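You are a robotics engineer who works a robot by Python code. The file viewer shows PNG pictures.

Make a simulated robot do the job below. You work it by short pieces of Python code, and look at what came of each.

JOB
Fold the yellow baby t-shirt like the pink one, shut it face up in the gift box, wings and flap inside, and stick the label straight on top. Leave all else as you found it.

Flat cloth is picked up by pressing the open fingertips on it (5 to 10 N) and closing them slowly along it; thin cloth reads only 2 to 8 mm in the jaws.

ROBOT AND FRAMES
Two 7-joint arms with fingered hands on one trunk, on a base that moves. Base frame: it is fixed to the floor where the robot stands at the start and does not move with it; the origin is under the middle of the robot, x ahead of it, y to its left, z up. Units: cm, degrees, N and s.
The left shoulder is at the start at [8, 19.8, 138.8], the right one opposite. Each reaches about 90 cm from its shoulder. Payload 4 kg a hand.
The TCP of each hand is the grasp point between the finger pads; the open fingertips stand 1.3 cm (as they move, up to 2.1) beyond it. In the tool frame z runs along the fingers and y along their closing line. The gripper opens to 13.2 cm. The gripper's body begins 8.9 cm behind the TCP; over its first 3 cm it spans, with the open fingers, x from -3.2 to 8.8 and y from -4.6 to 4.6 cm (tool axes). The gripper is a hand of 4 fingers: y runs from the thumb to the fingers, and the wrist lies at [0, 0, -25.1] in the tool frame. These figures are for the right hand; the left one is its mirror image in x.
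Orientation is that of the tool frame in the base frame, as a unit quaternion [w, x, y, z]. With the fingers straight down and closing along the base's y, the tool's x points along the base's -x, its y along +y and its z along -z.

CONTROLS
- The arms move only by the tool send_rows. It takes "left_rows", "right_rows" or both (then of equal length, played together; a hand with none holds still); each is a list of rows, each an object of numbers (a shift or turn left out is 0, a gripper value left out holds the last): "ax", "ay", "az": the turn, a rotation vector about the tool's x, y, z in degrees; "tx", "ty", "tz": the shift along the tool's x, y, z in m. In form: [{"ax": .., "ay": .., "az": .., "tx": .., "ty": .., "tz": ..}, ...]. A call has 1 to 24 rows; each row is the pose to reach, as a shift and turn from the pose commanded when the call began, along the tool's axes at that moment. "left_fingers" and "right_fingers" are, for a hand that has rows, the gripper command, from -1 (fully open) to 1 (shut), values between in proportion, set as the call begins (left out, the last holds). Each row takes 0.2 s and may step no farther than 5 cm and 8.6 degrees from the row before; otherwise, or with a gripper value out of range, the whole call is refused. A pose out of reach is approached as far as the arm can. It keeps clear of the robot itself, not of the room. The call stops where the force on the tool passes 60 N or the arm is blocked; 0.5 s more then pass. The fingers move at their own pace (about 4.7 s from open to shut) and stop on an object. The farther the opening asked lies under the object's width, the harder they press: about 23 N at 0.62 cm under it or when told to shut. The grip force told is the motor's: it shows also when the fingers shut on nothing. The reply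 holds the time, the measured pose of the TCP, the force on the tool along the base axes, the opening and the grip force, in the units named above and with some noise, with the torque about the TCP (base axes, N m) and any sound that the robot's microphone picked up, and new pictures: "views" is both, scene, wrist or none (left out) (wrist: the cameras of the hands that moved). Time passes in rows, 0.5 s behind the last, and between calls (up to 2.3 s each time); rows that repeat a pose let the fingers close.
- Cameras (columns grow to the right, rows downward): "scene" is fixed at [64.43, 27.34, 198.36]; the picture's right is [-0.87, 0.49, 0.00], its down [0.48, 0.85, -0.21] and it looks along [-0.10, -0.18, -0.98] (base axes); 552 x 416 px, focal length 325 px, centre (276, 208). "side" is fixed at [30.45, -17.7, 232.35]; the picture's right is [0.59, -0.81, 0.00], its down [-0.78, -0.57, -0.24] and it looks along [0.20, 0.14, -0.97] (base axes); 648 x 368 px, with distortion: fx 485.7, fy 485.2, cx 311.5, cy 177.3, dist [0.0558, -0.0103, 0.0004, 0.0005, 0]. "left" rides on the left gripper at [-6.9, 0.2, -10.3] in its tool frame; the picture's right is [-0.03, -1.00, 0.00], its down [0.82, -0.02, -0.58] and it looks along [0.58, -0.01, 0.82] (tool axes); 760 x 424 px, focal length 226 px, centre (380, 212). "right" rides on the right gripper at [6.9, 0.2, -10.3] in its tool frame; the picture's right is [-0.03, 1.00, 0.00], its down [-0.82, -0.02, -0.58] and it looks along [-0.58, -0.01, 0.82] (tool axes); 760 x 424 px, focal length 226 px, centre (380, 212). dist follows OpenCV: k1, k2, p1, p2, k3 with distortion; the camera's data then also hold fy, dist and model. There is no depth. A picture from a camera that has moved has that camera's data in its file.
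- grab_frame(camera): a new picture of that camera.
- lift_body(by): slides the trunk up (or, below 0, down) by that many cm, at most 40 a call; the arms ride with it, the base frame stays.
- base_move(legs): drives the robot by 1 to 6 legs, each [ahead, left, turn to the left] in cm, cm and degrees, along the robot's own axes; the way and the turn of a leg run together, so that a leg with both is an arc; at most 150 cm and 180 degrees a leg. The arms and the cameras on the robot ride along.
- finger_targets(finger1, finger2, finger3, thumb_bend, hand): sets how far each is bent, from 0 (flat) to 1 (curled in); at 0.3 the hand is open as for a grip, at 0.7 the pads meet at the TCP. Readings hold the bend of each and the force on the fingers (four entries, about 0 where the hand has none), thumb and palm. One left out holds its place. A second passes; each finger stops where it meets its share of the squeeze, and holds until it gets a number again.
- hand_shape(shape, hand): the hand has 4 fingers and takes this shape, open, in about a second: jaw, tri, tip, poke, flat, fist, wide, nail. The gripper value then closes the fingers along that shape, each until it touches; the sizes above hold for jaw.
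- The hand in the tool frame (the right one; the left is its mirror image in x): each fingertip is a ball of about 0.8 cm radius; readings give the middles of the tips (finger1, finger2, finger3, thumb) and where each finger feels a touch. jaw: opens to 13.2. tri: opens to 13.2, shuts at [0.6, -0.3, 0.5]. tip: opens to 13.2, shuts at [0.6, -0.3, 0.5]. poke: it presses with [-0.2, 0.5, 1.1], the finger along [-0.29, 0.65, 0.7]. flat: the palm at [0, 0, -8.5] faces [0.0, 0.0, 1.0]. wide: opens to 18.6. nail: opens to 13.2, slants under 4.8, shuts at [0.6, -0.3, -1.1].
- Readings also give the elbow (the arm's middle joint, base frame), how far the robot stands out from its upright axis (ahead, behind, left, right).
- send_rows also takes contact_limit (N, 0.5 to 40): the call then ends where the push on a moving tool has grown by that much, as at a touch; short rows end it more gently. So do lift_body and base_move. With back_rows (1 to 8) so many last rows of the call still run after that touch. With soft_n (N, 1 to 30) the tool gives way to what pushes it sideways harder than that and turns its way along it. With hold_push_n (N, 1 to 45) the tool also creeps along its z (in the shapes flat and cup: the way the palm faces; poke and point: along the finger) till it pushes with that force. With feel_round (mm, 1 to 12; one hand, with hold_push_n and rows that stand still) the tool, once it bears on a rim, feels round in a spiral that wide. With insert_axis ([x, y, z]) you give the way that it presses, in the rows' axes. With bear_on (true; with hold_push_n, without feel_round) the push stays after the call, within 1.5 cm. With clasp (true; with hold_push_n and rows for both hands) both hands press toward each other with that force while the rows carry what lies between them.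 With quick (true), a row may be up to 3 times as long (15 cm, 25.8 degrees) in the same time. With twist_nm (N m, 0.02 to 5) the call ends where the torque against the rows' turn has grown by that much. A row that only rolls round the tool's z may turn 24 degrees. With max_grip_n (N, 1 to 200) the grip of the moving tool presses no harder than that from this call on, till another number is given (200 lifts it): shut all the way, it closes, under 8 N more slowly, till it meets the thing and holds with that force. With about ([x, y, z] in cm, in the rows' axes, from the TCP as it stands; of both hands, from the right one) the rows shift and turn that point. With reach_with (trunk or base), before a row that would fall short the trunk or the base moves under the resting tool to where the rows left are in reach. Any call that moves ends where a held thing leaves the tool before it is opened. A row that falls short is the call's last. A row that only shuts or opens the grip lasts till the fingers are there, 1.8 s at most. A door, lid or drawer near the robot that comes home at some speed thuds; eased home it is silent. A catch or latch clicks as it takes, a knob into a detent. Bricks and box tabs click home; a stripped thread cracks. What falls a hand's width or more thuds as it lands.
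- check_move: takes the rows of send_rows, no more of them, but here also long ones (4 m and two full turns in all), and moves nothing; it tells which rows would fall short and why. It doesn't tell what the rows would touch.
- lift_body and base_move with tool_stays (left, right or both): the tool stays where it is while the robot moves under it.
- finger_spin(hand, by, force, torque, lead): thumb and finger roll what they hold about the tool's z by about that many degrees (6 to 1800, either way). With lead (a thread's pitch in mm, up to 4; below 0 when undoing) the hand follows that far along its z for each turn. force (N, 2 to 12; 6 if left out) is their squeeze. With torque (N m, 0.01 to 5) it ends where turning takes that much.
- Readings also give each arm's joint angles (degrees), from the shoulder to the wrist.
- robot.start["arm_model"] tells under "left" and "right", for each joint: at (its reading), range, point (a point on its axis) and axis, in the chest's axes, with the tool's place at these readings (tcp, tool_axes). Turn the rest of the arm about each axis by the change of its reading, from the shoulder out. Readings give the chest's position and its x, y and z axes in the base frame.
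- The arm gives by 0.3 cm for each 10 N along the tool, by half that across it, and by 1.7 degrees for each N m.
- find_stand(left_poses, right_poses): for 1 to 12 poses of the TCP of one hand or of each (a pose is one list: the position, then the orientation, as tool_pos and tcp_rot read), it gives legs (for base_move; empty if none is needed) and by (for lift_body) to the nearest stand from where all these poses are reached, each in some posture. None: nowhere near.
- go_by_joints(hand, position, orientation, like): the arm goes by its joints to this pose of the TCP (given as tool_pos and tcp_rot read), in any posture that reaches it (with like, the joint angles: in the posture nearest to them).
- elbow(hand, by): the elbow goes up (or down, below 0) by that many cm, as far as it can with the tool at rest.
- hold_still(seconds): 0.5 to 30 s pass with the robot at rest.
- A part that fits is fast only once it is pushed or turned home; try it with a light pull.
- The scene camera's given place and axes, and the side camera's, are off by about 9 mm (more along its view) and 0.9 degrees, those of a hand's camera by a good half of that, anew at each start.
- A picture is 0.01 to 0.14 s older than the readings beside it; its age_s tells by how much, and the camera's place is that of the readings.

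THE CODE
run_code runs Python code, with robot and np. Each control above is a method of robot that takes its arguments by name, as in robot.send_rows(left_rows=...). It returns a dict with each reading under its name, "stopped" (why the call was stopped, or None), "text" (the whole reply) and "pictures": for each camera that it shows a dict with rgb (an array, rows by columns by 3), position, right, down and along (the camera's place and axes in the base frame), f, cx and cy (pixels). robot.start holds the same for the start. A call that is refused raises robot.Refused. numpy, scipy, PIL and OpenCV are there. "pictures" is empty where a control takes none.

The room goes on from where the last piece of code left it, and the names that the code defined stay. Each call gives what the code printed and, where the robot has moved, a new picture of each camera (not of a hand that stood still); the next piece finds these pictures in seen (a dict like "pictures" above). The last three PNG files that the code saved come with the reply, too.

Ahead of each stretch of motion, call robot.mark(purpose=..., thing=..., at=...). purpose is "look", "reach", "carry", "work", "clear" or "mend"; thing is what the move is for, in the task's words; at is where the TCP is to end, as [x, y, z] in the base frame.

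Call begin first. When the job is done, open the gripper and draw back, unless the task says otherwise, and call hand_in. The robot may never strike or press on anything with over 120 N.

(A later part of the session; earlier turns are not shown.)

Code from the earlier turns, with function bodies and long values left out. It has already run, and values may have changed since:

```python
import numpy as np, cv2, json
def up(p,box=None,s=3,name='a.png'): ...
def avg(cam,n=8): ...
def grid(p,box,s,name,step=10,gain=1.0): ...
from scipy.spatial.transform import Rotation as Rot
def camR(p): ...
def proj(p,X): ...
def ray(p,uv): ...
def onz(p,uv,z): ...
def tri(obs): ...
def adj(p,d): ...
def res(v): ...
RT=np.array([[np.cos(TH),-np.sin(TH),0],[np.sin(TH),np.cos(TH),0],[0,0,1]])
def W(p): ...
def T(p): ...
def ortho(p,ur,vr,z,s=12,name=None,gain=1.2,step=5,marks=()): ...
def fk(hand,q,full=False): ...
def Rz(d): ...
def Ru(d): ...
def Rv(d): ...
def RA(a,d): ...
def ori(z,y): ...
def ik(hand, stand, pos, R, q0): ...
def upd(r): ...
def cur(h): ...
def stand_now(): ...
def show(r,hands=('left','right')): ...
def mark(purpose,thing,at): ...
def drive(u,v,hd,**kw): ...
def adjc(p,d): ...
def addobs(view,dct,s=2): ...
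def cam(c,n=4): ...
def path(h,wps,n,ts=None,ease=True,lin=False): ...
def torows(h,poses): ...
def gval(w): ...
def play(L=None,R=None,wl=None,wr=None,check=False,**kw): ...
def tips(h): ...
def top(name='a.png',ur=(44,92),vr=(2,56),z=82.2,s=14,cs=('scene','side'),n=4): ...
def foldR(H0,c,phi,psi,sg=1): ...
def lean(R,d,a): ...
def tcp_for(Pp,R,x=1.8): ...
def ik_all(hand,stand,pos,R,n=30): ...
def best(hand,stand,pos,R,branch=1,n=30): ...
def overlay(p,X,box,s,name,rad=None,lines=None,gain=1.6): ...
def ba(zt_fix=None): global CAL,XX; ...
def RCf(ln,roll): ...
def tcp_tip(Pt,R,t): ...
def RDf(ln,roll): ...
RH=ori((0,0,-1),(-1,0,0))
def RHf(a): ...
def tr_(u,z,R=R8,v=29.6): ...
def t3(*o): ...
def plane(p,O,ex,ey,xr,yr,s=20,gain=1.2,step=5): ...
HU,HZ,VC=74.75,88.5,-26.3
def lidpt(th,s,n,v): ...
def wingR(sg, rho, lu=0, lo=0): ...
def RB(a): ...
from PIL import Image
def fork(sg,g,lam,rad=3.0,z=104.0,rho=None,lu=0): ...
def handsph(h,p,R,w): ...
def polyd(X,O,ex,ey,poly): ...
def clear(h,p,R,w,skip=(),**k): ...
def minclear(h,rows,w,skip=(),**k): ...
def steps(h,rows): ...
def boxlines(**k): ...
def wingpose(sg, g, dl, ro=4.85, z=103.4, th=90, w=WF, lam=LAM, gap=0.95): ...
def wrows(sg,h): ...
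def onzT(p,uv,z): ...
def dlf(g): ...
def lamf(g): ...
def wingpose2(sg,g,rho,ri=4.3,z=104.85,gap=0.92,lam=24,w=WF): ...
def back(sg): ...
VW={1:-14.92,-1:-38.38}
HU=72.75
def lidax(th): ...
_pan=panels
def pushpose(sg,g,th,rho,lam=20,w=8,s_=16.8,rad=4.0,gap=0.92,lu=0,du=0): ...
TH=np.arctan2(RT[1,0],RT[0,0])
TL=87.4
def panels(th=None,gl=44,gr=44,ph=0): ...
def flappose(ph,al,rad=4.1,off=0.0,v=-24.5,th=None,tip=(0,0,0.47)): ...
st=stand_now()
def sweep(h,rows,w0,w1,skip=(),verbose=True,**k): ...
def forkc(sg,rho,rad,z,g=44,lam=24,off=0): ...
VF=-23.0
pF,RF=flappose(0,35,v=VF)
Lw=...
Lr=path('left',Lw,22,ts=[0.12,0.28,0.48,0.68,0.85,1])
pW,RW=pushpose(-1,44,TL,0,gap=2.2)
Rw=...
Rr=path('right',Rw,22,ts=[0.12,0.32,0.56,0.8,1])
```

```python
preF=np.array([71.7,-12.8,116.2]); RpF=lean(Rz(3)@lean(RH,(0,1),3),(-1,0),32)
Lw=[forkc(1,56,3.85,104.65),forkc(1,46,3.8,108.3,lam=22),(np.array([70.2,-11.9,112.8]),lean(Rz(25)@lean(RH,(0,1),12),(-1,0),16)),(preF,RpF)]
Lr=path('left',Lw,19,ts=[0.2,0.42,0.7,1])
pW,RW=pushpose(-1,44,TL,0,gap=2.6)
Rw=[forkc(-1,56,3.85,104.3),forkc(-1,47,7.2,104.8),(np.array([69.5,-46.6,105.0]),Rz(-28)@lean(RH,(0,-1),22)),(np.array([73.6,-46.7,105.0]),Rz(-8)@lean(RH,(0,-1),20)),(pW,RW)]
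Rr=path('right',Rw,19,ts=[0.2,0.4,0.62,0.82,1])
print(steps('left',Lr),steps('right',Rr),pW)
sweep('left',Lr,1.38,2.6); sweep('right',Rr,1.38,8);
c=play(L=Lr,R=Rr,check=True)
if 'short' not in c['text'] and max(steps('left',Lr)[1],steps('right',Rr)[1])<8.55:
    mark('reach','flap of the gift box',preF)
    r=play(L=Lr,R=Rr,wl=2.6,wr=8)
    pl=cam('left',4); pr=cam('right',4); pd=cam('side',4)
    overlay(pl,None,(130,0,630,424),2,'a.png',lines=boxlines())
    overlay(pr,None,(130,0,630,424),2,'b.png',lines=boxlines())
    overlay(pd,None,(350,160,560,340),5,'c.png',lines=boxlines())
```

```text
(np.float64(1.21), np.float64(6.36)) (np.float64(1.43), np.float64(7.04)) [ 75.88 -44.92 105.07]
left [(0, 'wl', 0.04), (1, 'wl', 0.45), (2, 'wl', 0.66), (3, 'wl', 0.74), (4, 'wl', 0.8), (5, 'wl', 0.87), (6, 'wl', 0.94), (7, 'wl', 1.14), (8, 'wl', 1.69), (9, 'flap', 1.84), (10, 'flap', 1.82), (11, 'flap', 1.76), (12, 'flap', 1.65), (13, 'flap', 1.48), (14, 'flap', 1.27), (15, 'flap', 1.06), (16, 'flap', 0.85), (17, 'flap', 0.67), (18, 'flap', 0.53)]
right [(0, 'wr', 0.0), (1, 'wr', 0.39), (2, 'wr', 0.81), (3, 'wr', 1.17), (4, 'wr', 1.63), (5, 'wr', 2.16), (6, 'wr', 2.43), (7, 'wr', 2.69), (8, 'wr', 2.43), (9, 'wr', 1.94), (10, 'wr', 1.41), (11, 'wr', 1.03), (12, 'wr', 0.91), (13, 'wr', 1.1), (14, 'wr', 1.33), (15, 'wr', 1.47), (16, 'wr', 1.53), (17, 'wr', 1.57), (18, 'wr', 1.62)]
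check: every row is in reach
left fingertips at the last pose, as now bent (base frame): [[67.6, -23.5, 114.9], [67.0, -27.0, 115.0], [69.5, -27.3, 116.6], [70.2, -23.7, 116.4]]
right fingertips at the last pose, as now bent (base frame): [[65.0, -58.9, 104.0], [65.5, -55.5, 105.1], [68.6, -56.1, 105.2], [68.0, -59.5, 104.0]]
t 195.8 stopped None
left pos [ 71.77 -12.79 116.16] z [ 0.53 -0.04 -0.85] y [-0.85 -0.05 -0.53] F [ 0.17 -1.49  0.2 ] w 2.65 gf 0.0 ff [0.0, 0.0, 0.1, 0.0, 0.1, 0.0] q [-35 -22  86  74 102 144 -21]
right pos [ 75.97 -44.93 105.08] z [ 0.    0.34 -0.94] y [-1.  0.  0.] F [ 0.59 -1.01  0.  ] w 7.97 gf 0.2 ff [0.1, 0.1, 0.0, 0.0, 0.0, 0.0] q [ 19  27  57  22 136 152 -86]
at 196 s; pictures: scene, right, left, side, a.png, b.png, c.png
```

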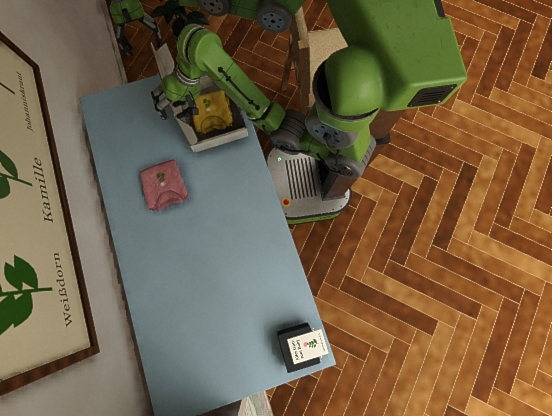

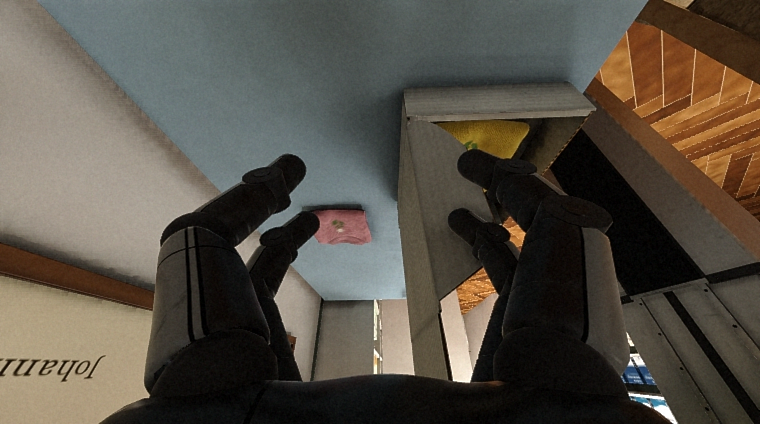

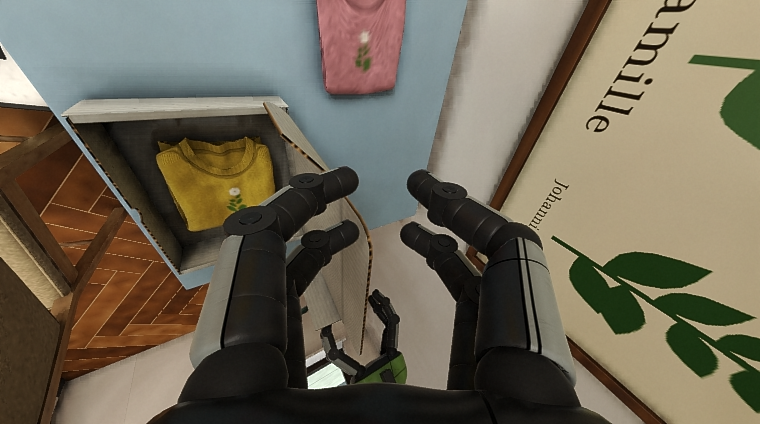

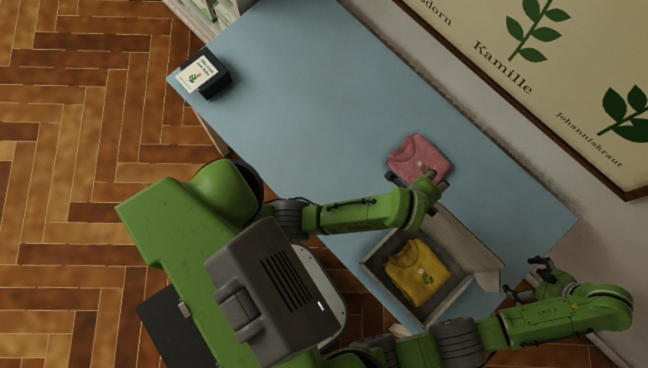

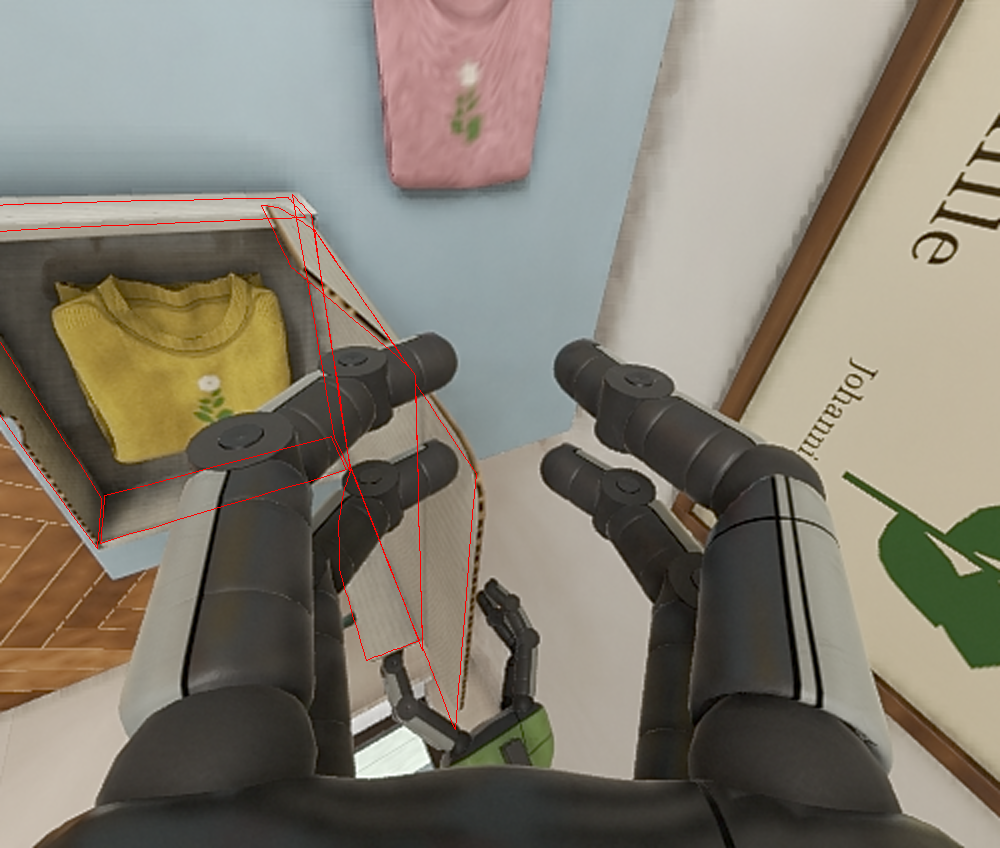

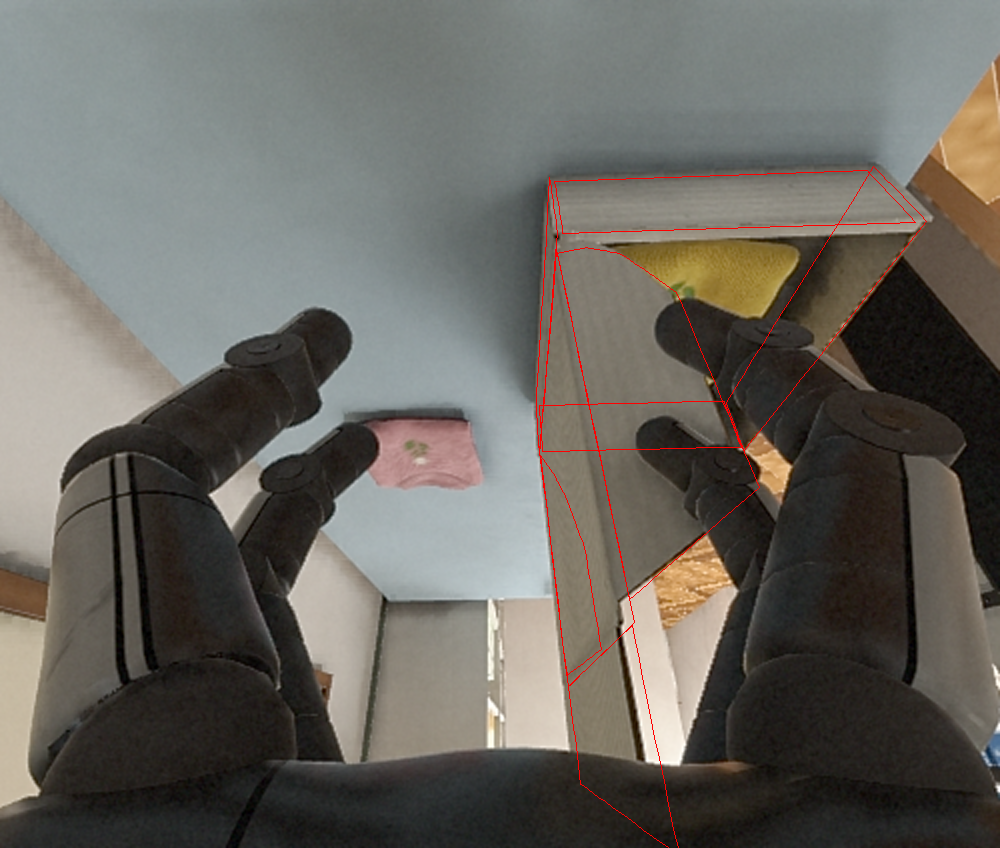

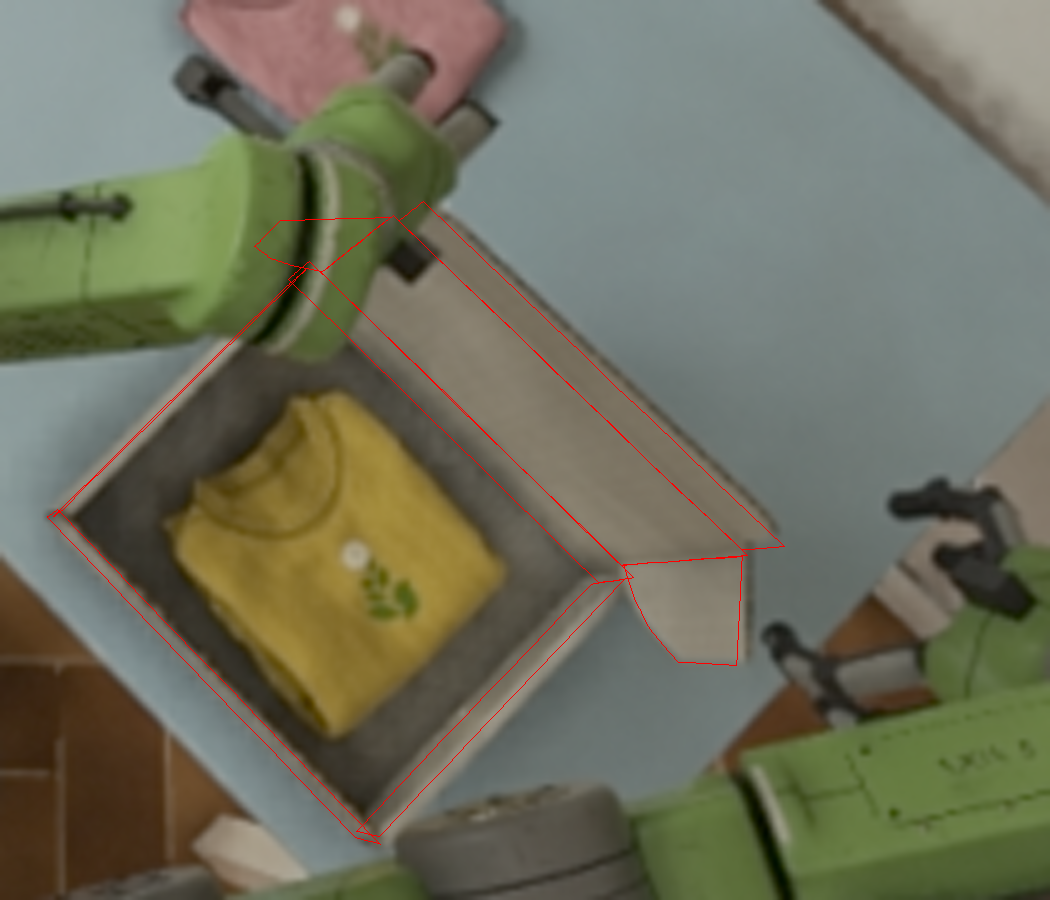

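```python
TL=87.9
pF,RF=flappose(0,35,v=VF)
Lr=path('left',[(np.array([pF[0]+0.03,-17.5,115.4]),RF),(pF,RF)],8,ts=[0.45,1])
sweep('left',Lr,2.65,2.65)
c=play(L=Lr,check=True)
assert 'short' not in c['text']
mark('reach','flap of the gift box',pF)
r=play(L=Lr)
phs=[0,0,0.5,2,5,9,14,20,27,34,41,48,55,61,66,70]
als=[36,37.5,39,40.5,42,43.5,45,46.5,48,49.5,51,52,53,54,54.5,55]
Lr=[flappose(a,b,v=VF) for a,b in zip(phs,als)]
c=play(L=Lr,check=True)
if 'short' not in c['text']:
    mark('work','flap of the gift box',Lr[-1][0])
    r=play(L=Lr,wl=0,max_grip_n=10)
    print([l for l in r['text'].split('\n') if 'touch' in l or 'torque' in l])
    pl=cam('left',4); pr=cam('right',4); pd=cam('side',4)
    overlay(pl,None,(130,0,630,424),2,'a.png',lines=boxlines(ph=70))
    overlay(pr,None,(130,0,630,424),2,'b.png',lines=boxlines(ph=70))
    overlay(pd,None,(350,160,560,340),5,'c.png',lines=boxlines(ph=70))
```

```text
left [(0, 'flap', 0.62), (1, 'flap', 0.67), (2, 'flap', 0.72), (3, 'flap', 0.76), (4, 'flap', 0.79), (5, 'flap', 0.81), (6, 'flap', 0.83), (7, 'flap', 0.83)]
check: every row is in reach
left fingertips at the last pose, as now bent (base frame): [[65.2, -33.3, 112.4], [64.6, -36.8, 112.4], [68.0, -37.4, 114.9], [68.6, -33.9, 114.8]]
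t 197.9 stopped None
left pos [ 71.53 -23.02 114.05] z [ 0.58  0.   -0.82] y [-0.82 -0.   -0.58] F [ 1.35 -1.28  1.6 ] w 2.65 gf 0.0 ff [0.0, 0.0, 0.0, 0.0, 0.0, 0.0] q [-48  -4  72  62  98 136  -8]
check: every row is in reach
left fingertips at the last pose, as now bent (base frame): [[62.1, -32.7, 109.0], [61.4, -36.3, 109.0], [63.8, -36.7, 112.5], [64.5, -33.1, 112.5]]
t 201.5 stopped None
left pos [ 67.4  -23.07 112.05] z [ 0.83 -0.01 -0.56] y [-0.56 -0.01 -0.83] F [-2.69 -2.01 18.5 ] w 0.38 gf 10.3 ff [9.3, 7.3, 12.0, 0.0, 12.0, 0.1] q [-61 -16  62  79  90 117  13]
['left_wrist_torque: [0.77, 0.09, 0.49]', 'left_touch: [[-1.69, -0.21, 0.63], [2.11, -0.31, 0.56], [1.79, -0.63, 0.35], [-1.82, -0.76, 0.38]]', 'right_wrist_torque: [0.11, 0.22, 0.24]']
at 201 s; pictures: scene, left, side, a.png, b.png, c.png
```

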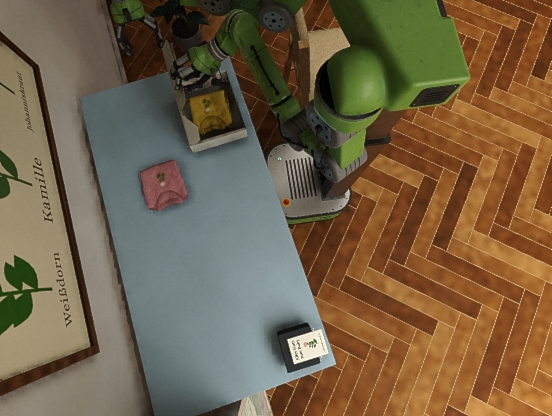

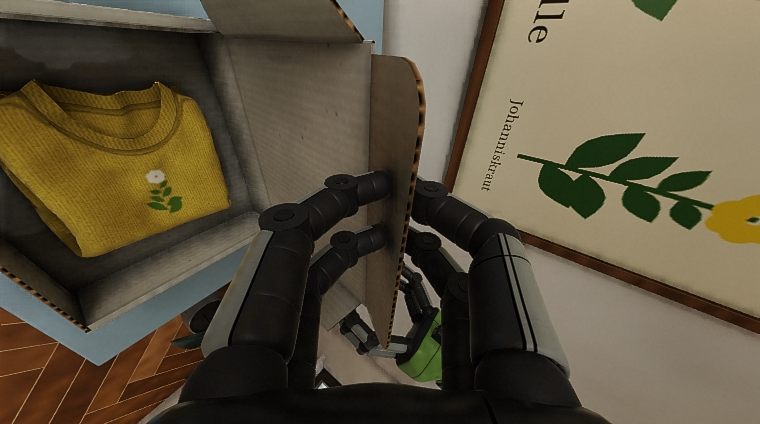

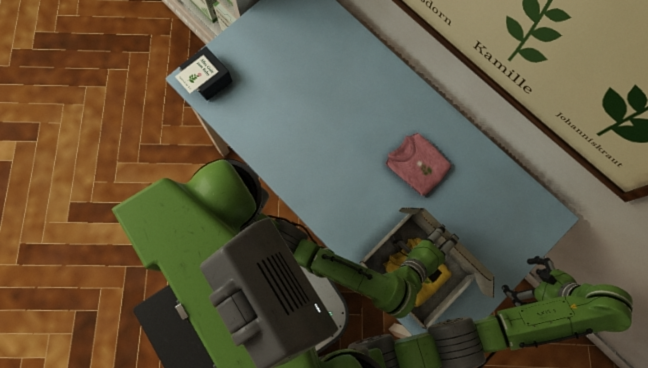

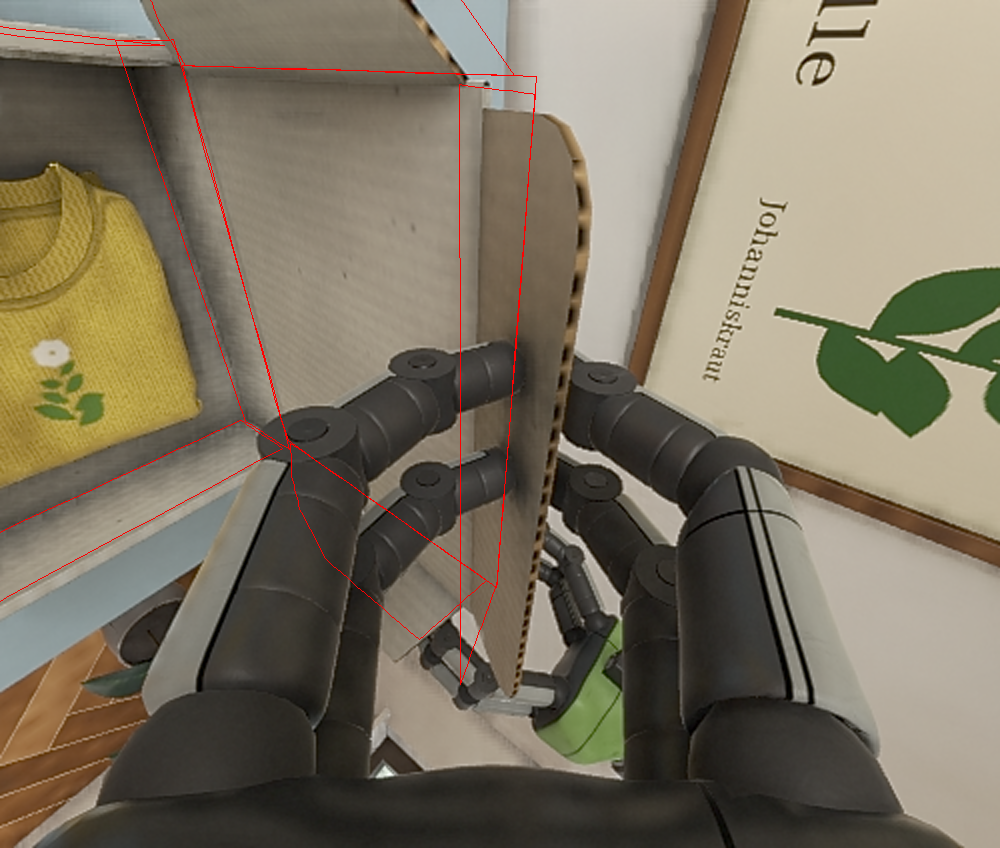

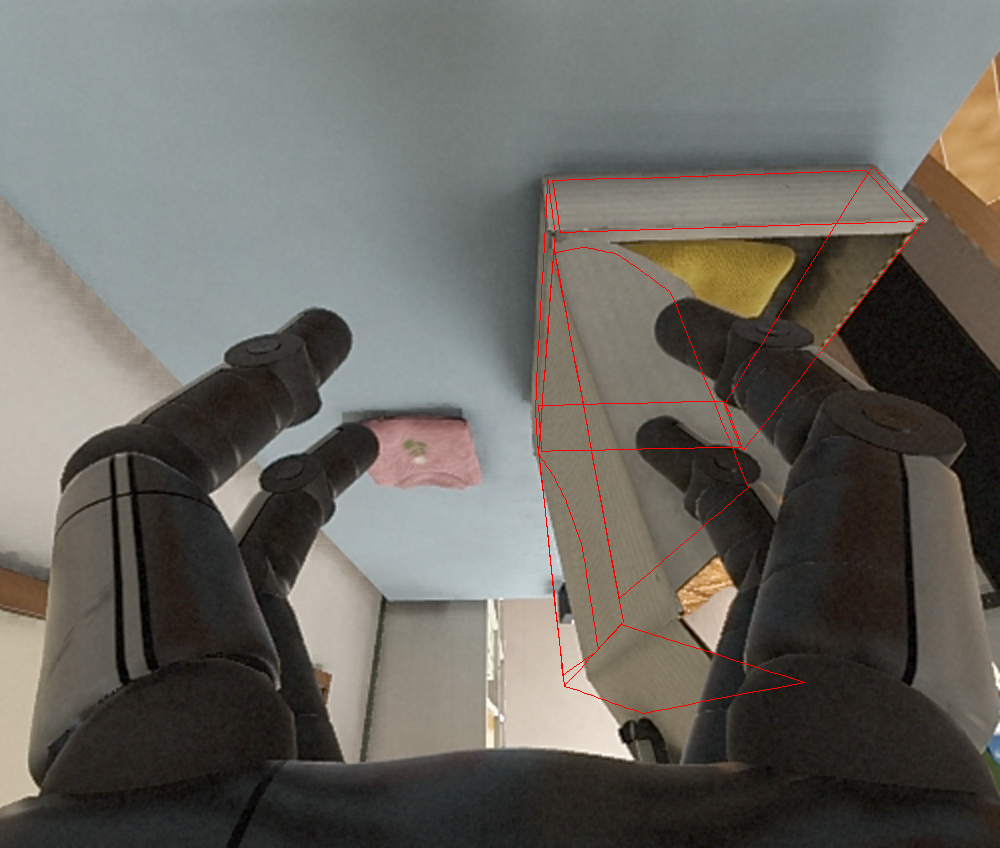

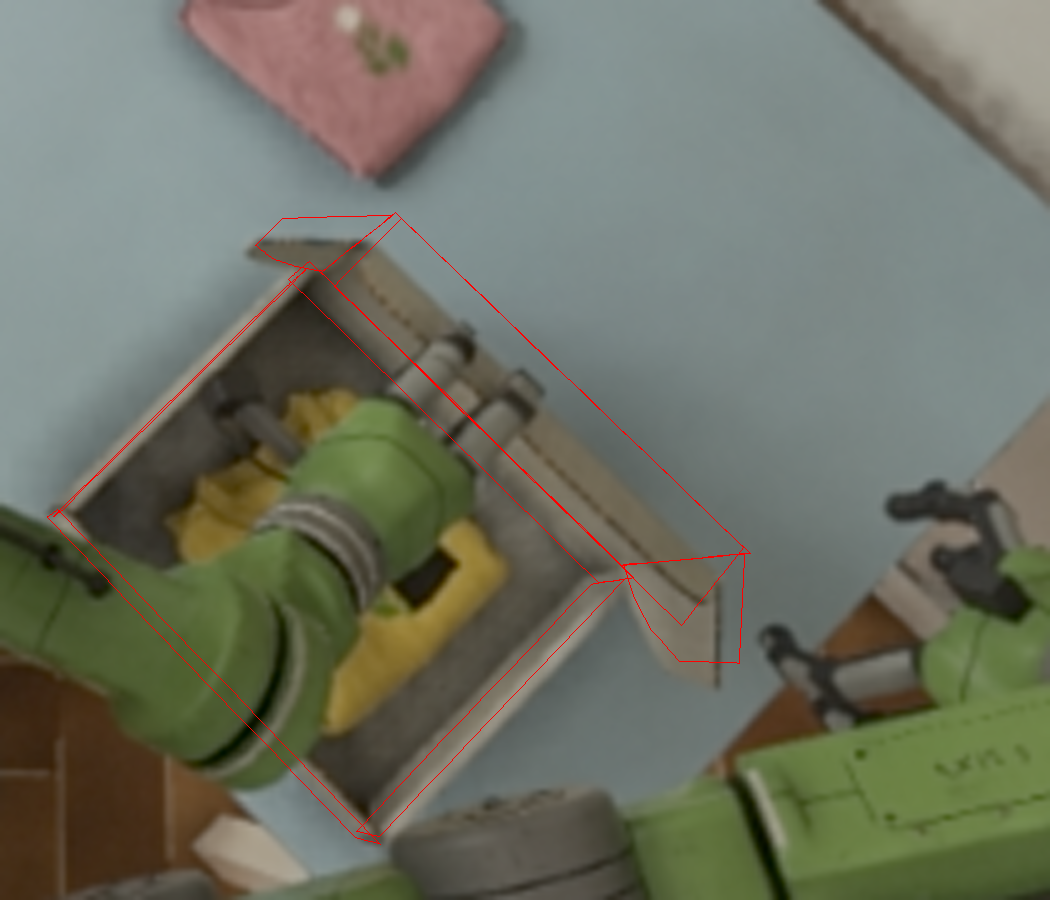

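```python
def onv(p,uv,v):
    a=T(p['position']); b=onzT(p,uv,50.0 if True else 0); 
    d=T(p['along'])+T(p['right'])*(uv[0]+0.5-p['cx'])/p['f']+T(p['down'])*(uv[1]+0.5-p['cy'])/p['f']
    return a+d*(v-a[1])/d[1]
print('crease L',onv(pl,(372,42.5),-14.92),'flap root L',onv(pl,(371,54.5),-15.35),'crease R',onv(pr,(469.5,306.5),-38.38))
print('flap edge',onv(pl,(423,105),-17.2),onv(pl,(387,345),-36.3))
print('hinge R',onv(pr,(406,117),-38.38))
print(tips('left'),Lr[-1][0],cur('left')[0])
CMD={'left':Lr[-1]}
print(np.degrees(Rot.from_matrix(CMD['left'][1].T@cur('left')[1]).as_rotvec()))
```

```text
crease L [ 83.04 -14.92  99.46] flap root L [ 50.46 -15.35 123.8 ] crease R [ 70.04 -38.38 109.26]
flap edge [ 67.58 -17.2  113.59] [ 67.06 -36.3  113.84]
hinge R [ 72.72 -38.38  87.06]
[[ 67.45 -21.28 111.77]
 [ 67.4  -24.88 111.73]
 [ 68.6  -24.82 112.67]
 [ 68.59 -21.26 112.64]] [ 67.69 -23.   111.02] [ 67.4  -23.07 112.05]
[ 0.65  0.58 -0.69]
at 201 s; pictures: none, as the robot has not moved
```

```python
BASE={}
def torows(h,poses):
    p0,R0_=BASE.get(h,cur(h)); rows=[]
    for p,R in poses:
        t=R0_.T@(np.array(p)-p0)/100; a=np.degrees(Rot.from_matrix(R0_.T@R).as_rotvec())
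        rows.append(dict(ax=float(a[0]),ay=float(a[1]),az=float(a[2]),tx=float(t[0]),ty=float(t[1]),tz=float(t[2])))
    return rows
BASE['left']=CMD['left']
pc0=CMD['left'][0]+CMD['left'][1]@np.array([0,0,0.47]); print(pc0)
N=9; Lr=[]
for k in range(1,N+1):
    s=k/N; al=55+(73-55)*min(1,s*1.15); R=lean(RH,(-1,0),al)
    c_=np.array([pc0[0]+(68.3-pc0[0])*s,VF,pc0[2]+(109.65-pc0[2])*s**1.4])
    Lr.append((tcp_tip(c_,R,(0,0,0.47)),R))
c=play(L=Lr,check=True)
if 'short' not in c['text']:
    mark('work','flap of the gift box',Lr[-1][0])
    r=play(L=Lr); CMD['left']=Lr[-1]; BASE['left']=Lr[-1]
    print([l for l in r['text'].split('\n') if 'touch' in l or 'torque' in l]); print(tips('left'),Lr[-1][0])
    pl=cam('left',4); pr=cam('right',4); pd=cam('side',4)
    overlay(pl,None,(130,0,630,424),2,'a.png',lines=boxlines(th=86,ph=70))
    overlay(pr,None,(130,0,630,424),2,'b.png',lines=boxlines(th=86,ph=70))
    overlay(pd,None,(350,160,560,340),5,'c.png',lines=boxlines(th=86,ph=70))
```

```text
[ 68.08 -23.   110.75]
check: every row is in reach
left fingertips at the last pose, as now bent (base frame): [[63.1, -32.9, 109.5], [62.5, -36.4, 109.6], [63.2, -36.6, 110.7], [63.9, -33.0, 110.8]]
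t 203.6 stopped None
left pos [ 67.66 -23.07 110.33] z [ 0.96 -0.01 -0.29] y [-0.29 -0.01 -0.96] F [-0.08 -2.96 11.2 ] w 0.3 gf 10.6 ff [7.0, 5.9, 11.5, 0.0, 10.3, 0.0] q [-66 -18  51  81  80 101  33]
['left_wrist_torque: [0.41, 0.44, 0.27]', 'left_touch: [[-1.86, -0.27, 0.21], [1.83, -0.34, 0.29], [1.86, -0.65, 0.61], [-1.79, -0.6, 0.5]]', 'right_wrist_torque: [0.14, 0.09, 0.14]']
[[ 67.89 -21.31 110.08]
 [ 67.75 -24.89 110.01]
 [ 68.61 -24.83 111.28]
 [ 68.61 -21.27 111.26]] [ 67.85 -23.   109.79]
at 204 s; pictures: scene, left, side, a.png, b.png, c.png
```

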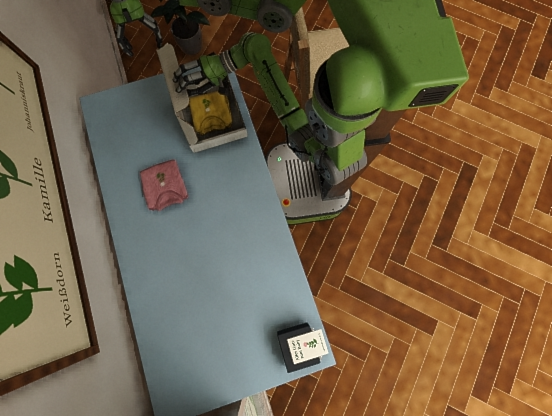

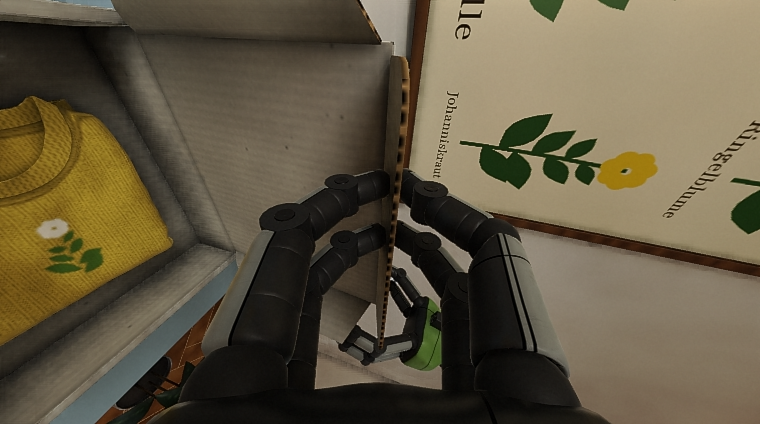

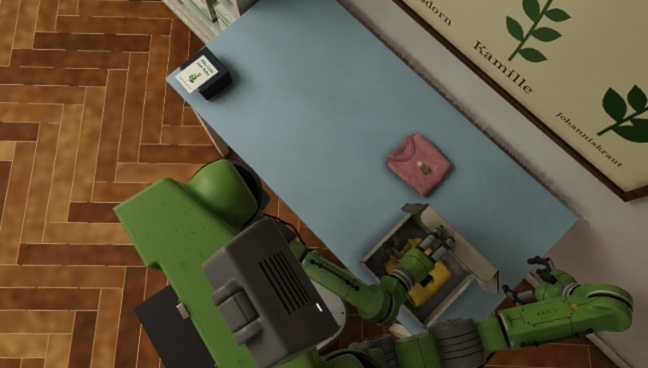

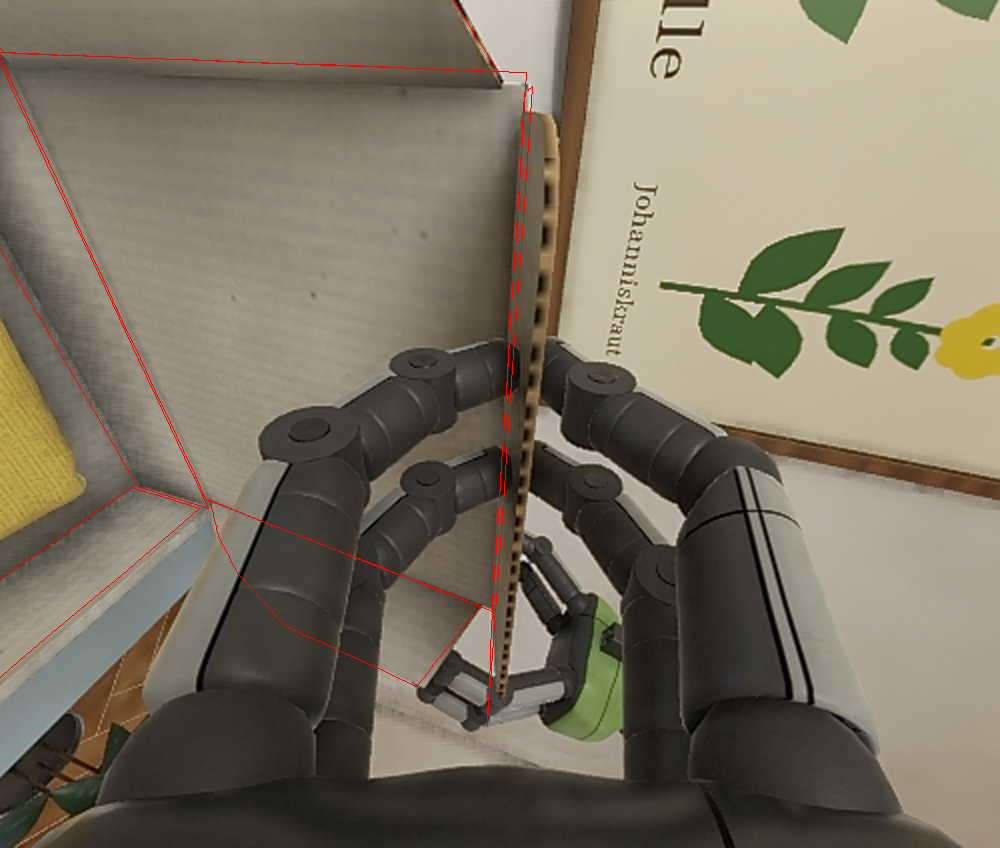

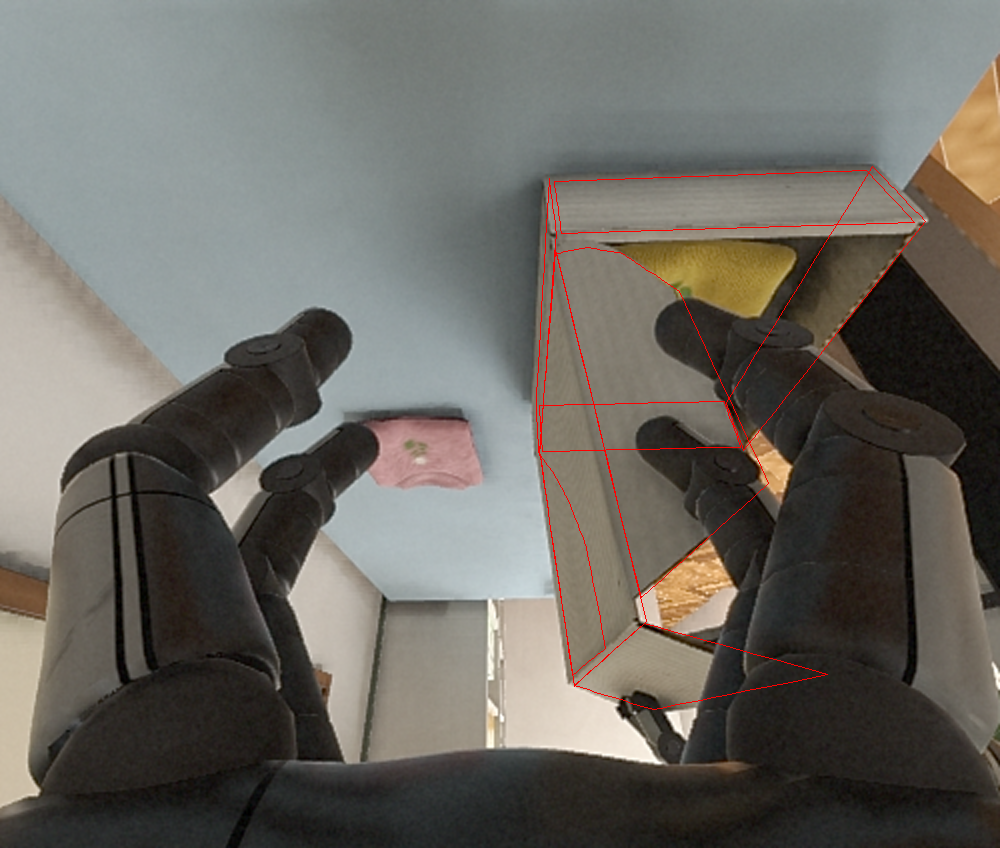

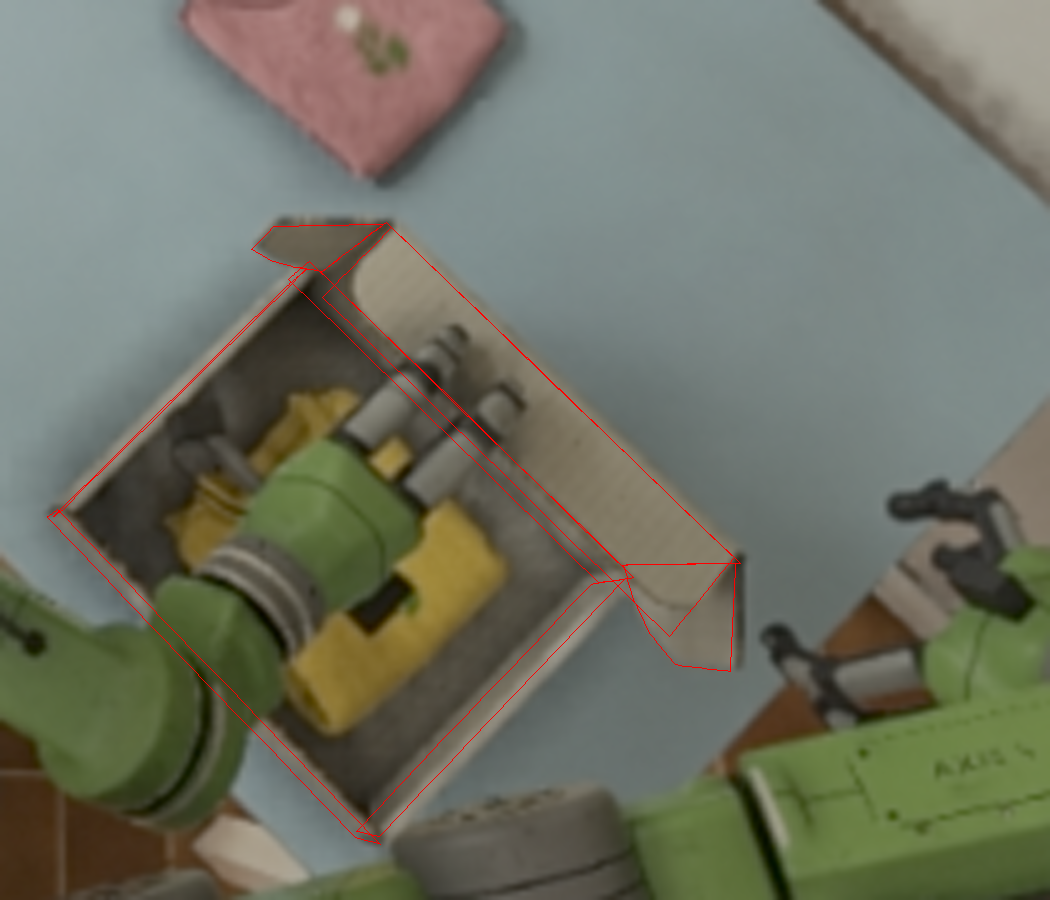

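```python
Cc=np.array([71.55,VF,109.45])
def ballon(psi,rad,al,w,gap=0.85,dz=0):
    d,nf=lidax(psi); R=lean(RH,(-1,0),al)
    return tcp_tip(Cc+rad*d-gap*nf+np.array([0,0,dz]),R,(0,-(w/2+0.8),0.47)),R
Lr=[]
N=10
for k in range(1,N+1):
    s=k/N; w=min(2.8,0.6+2.8*0.2*max(0,k-0.5)); psi=21+(-27-21)*s**1.2; al=73+10*s
    Lr.append(ballon(psi,3.3-0.53*s,al,w,dz=-0.45+0.1*s))
Lr.append(Lr[-1])
for k in range(1,9):
    s=k/8; s=0.5*s+0.5*(3*s*s-2*s**3); psi=-27+(46+27)*s; al=83-28*s
    Lr.append(ballon(psi,2.77+0.6*s,al,2.8,dz=-0.35*(1-s)))
for p,R in Lr: print(np.round(p,2),end=' ')
print(steps('left',Lr))
c=play(L=Lr,check=True)
if 'short' not in c['text']:
    mark('work','flap of the gift box',Lr[N][0])
    r=play(L=Lr,wl=2.8); BASE.clear()
    print([l for l in r['text'].split('\n') if 'touch' in l or 'torque' in l]); print(tips('left'),Lr[-1][0])
    pl=cam('left',4); pr=cam('right',4); pd=cam('side',4)
    overlay(pl,None,(130,0,630,424),2,'a.png',lines=boxlines(th=86.5,ph=56))
    overlay(pr,None,(130,0,630,424),2,'b.png',lines=boxlines(th=86.5,ph=56))
    overlay(pd,None,(350,160,560,340),5,'c.png',lines=boxlines(th=86.5,ph=56))
```

```text
[ 67.93 -23.   109.76] [ 67.81 -23.   109.27] [ 67.71 -23.   108.76] [ 67.62 -23.   108.24] [ 67.6  -23.   107.85] [ 67.62 -23.   107.58] [ 67.67 -23.   107.3 ] [ 67.74 -23.   107.02] [ 67.84 -23.   106.74] [ 67.96 -23.   106.47] [ 67.96 -23.   106.47] [ 67.79 -23.   106.82] [ 67.6  -23.   107.35] [ 67.47 -23.   108.01] [ 67.44 -23.   108.73] [ 67.53 -23.   109.46] [ 67.72 -23.   110.1 ] [ 67.96 -23.   110.6 ] [ 68.17 -23.   110.93] (np.float64(0.73), np.float64(4.32))
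check: every row is in reach
left fingertips at the last pose, as now bent (base frame): [[63.5, -33.0, 110.6], [62.7, -36.5, 110.7], [63.8, -36.7, 111.5], [64.5, -33.1, 111.6]]
t 209.3 stopped None
left pos [ 68.19 -23.   110.89] z [ 0.82 -0.01 -0.58] y [-0.58  0.   -0.82] F [ 0.46 -3.68  1.2 ] w 2.88 gf 0.1 ff [0.0, 0.1, 0.0, 0.0, 0.1, 0.1] q [-60 -16  60  79  91 116  13]
['left_wrist_torque: [0.62, 0.39, 0.42]', 'right_wrist_torque: [0.02, 0.32, 0.27]']
[[ 67.33 -21.15 108.76]
 [ 67.31 -24.86 108.86]
 [ 69.87 -24.79 112.41]
 [ 69.85 -21.21 112.4 ]] [ 68.17 -23.   110.93]
at 209 s; pictures: scene, left, side, a.png, b.png, c.png
```

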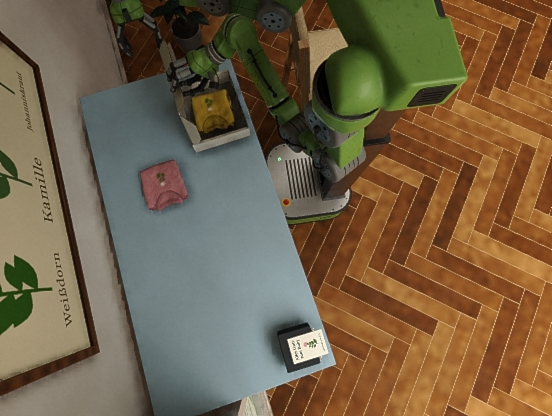

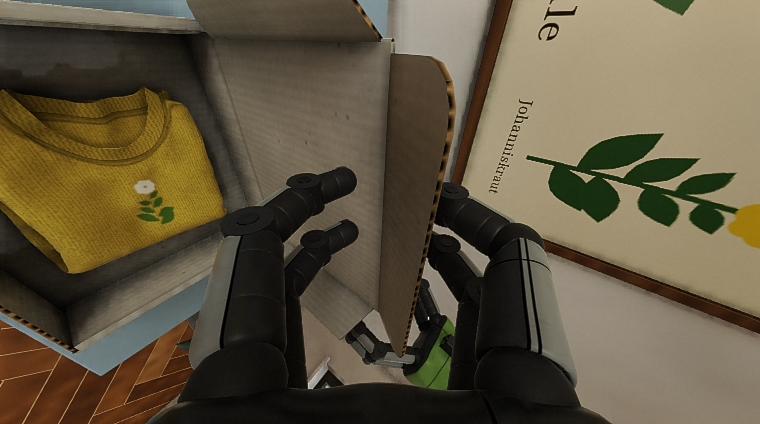

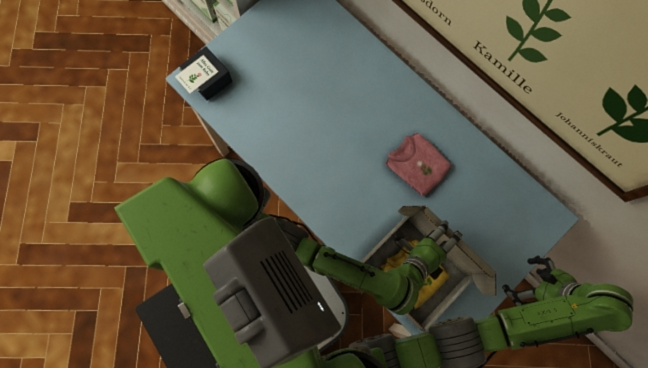

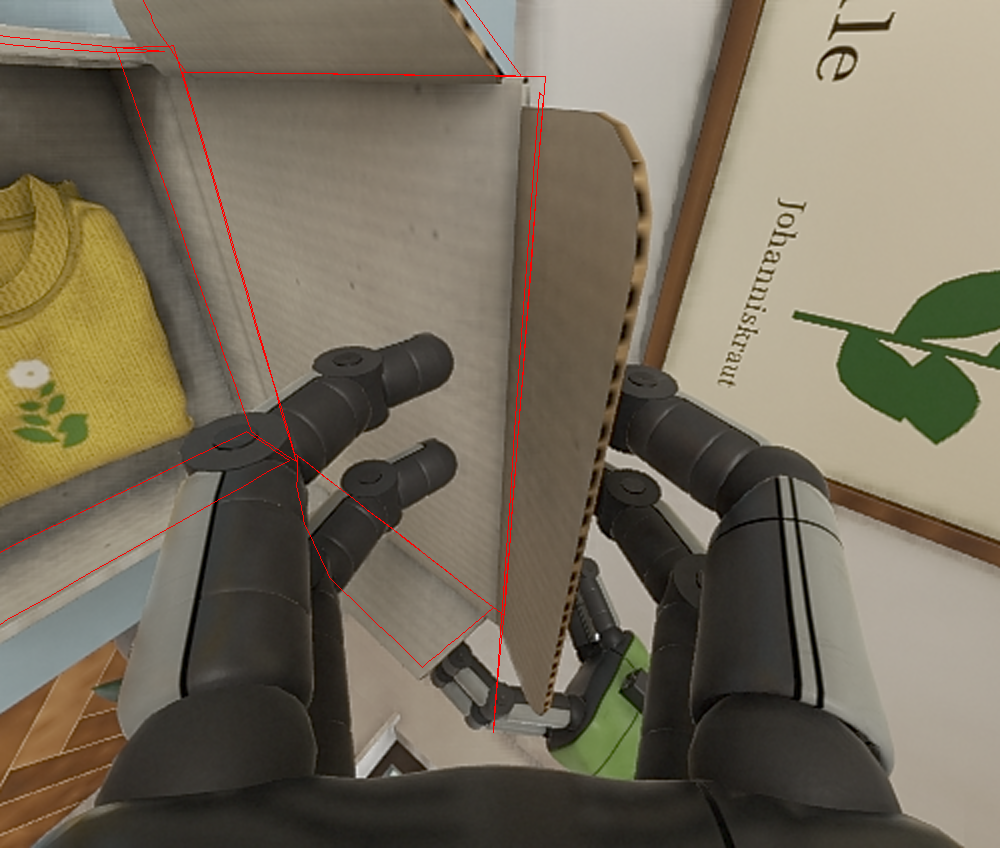

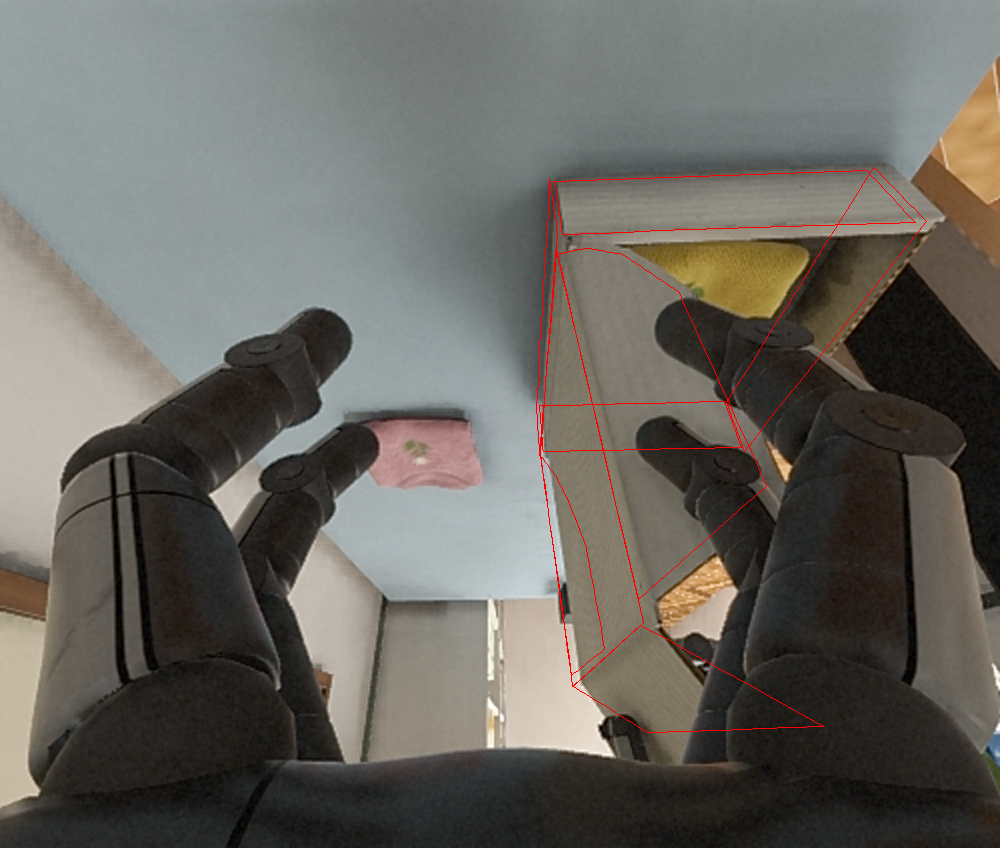

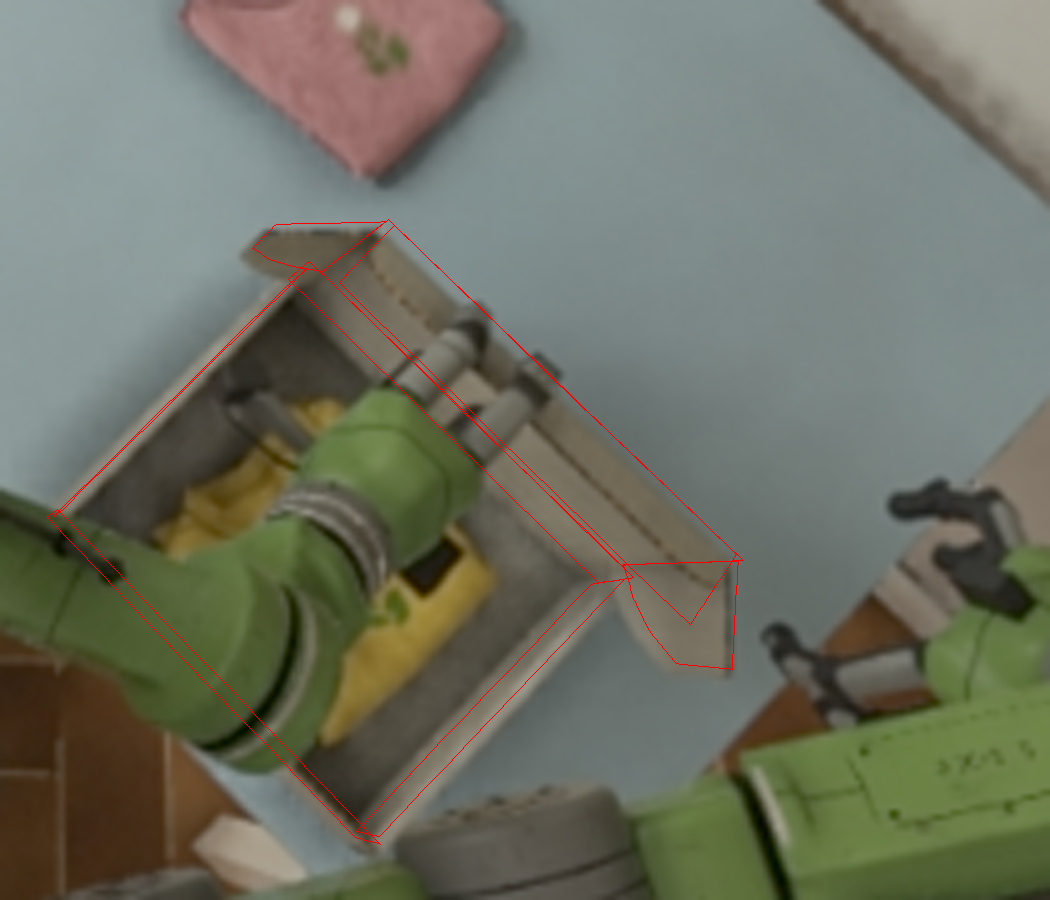

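```python
pl=cam('left',6); pr=cam('right',6); pd=cam('side',8); ps=cam('scene',8)
print('crease R',onv(pr,(459.5,313),-38.38),'root R',onv(pr,(458,301),-38.38))
print('flap edge far',onv(pl,(402,352),-36.3),onv(pl,(403,355),-37))
print('crease R via left',onv(pl,(379.5,312),-38.38), t3((pl,np.array([379.5,312.])),(pr,np.array([460,313.5]))))
HU0=HU
HU=71.95; TL=86.2
overlay(pl,None,(0,0,560,424),2,'a.png',lines=boxlines(ph=32))
overlay(pr,None,(330,40,660,424),3,'b.png',lines=boxlines(ph=32))
o=[ortho(p,(45,80),(-44,-8),88.5,20,gain=1.5) for p in(pd,ps)]
Image.fromarray(np.hstack(o)).save('c.png')
```

```text
crease R [ 70.95 -38.38 109.6 ] root R [ 70.89 -38.38 108.84]
flap edge far [ 68.1  -36.3  113.88] [ 68.23 -37.   113.98]
crease R via left [ 70.91 -38.38 109.59] (array([ 70.88, -38.24, 109.57]), [np.float64(0.3), np.float64(0.4)])
at 209 s; pictures: a.png, b.png, c.png
```

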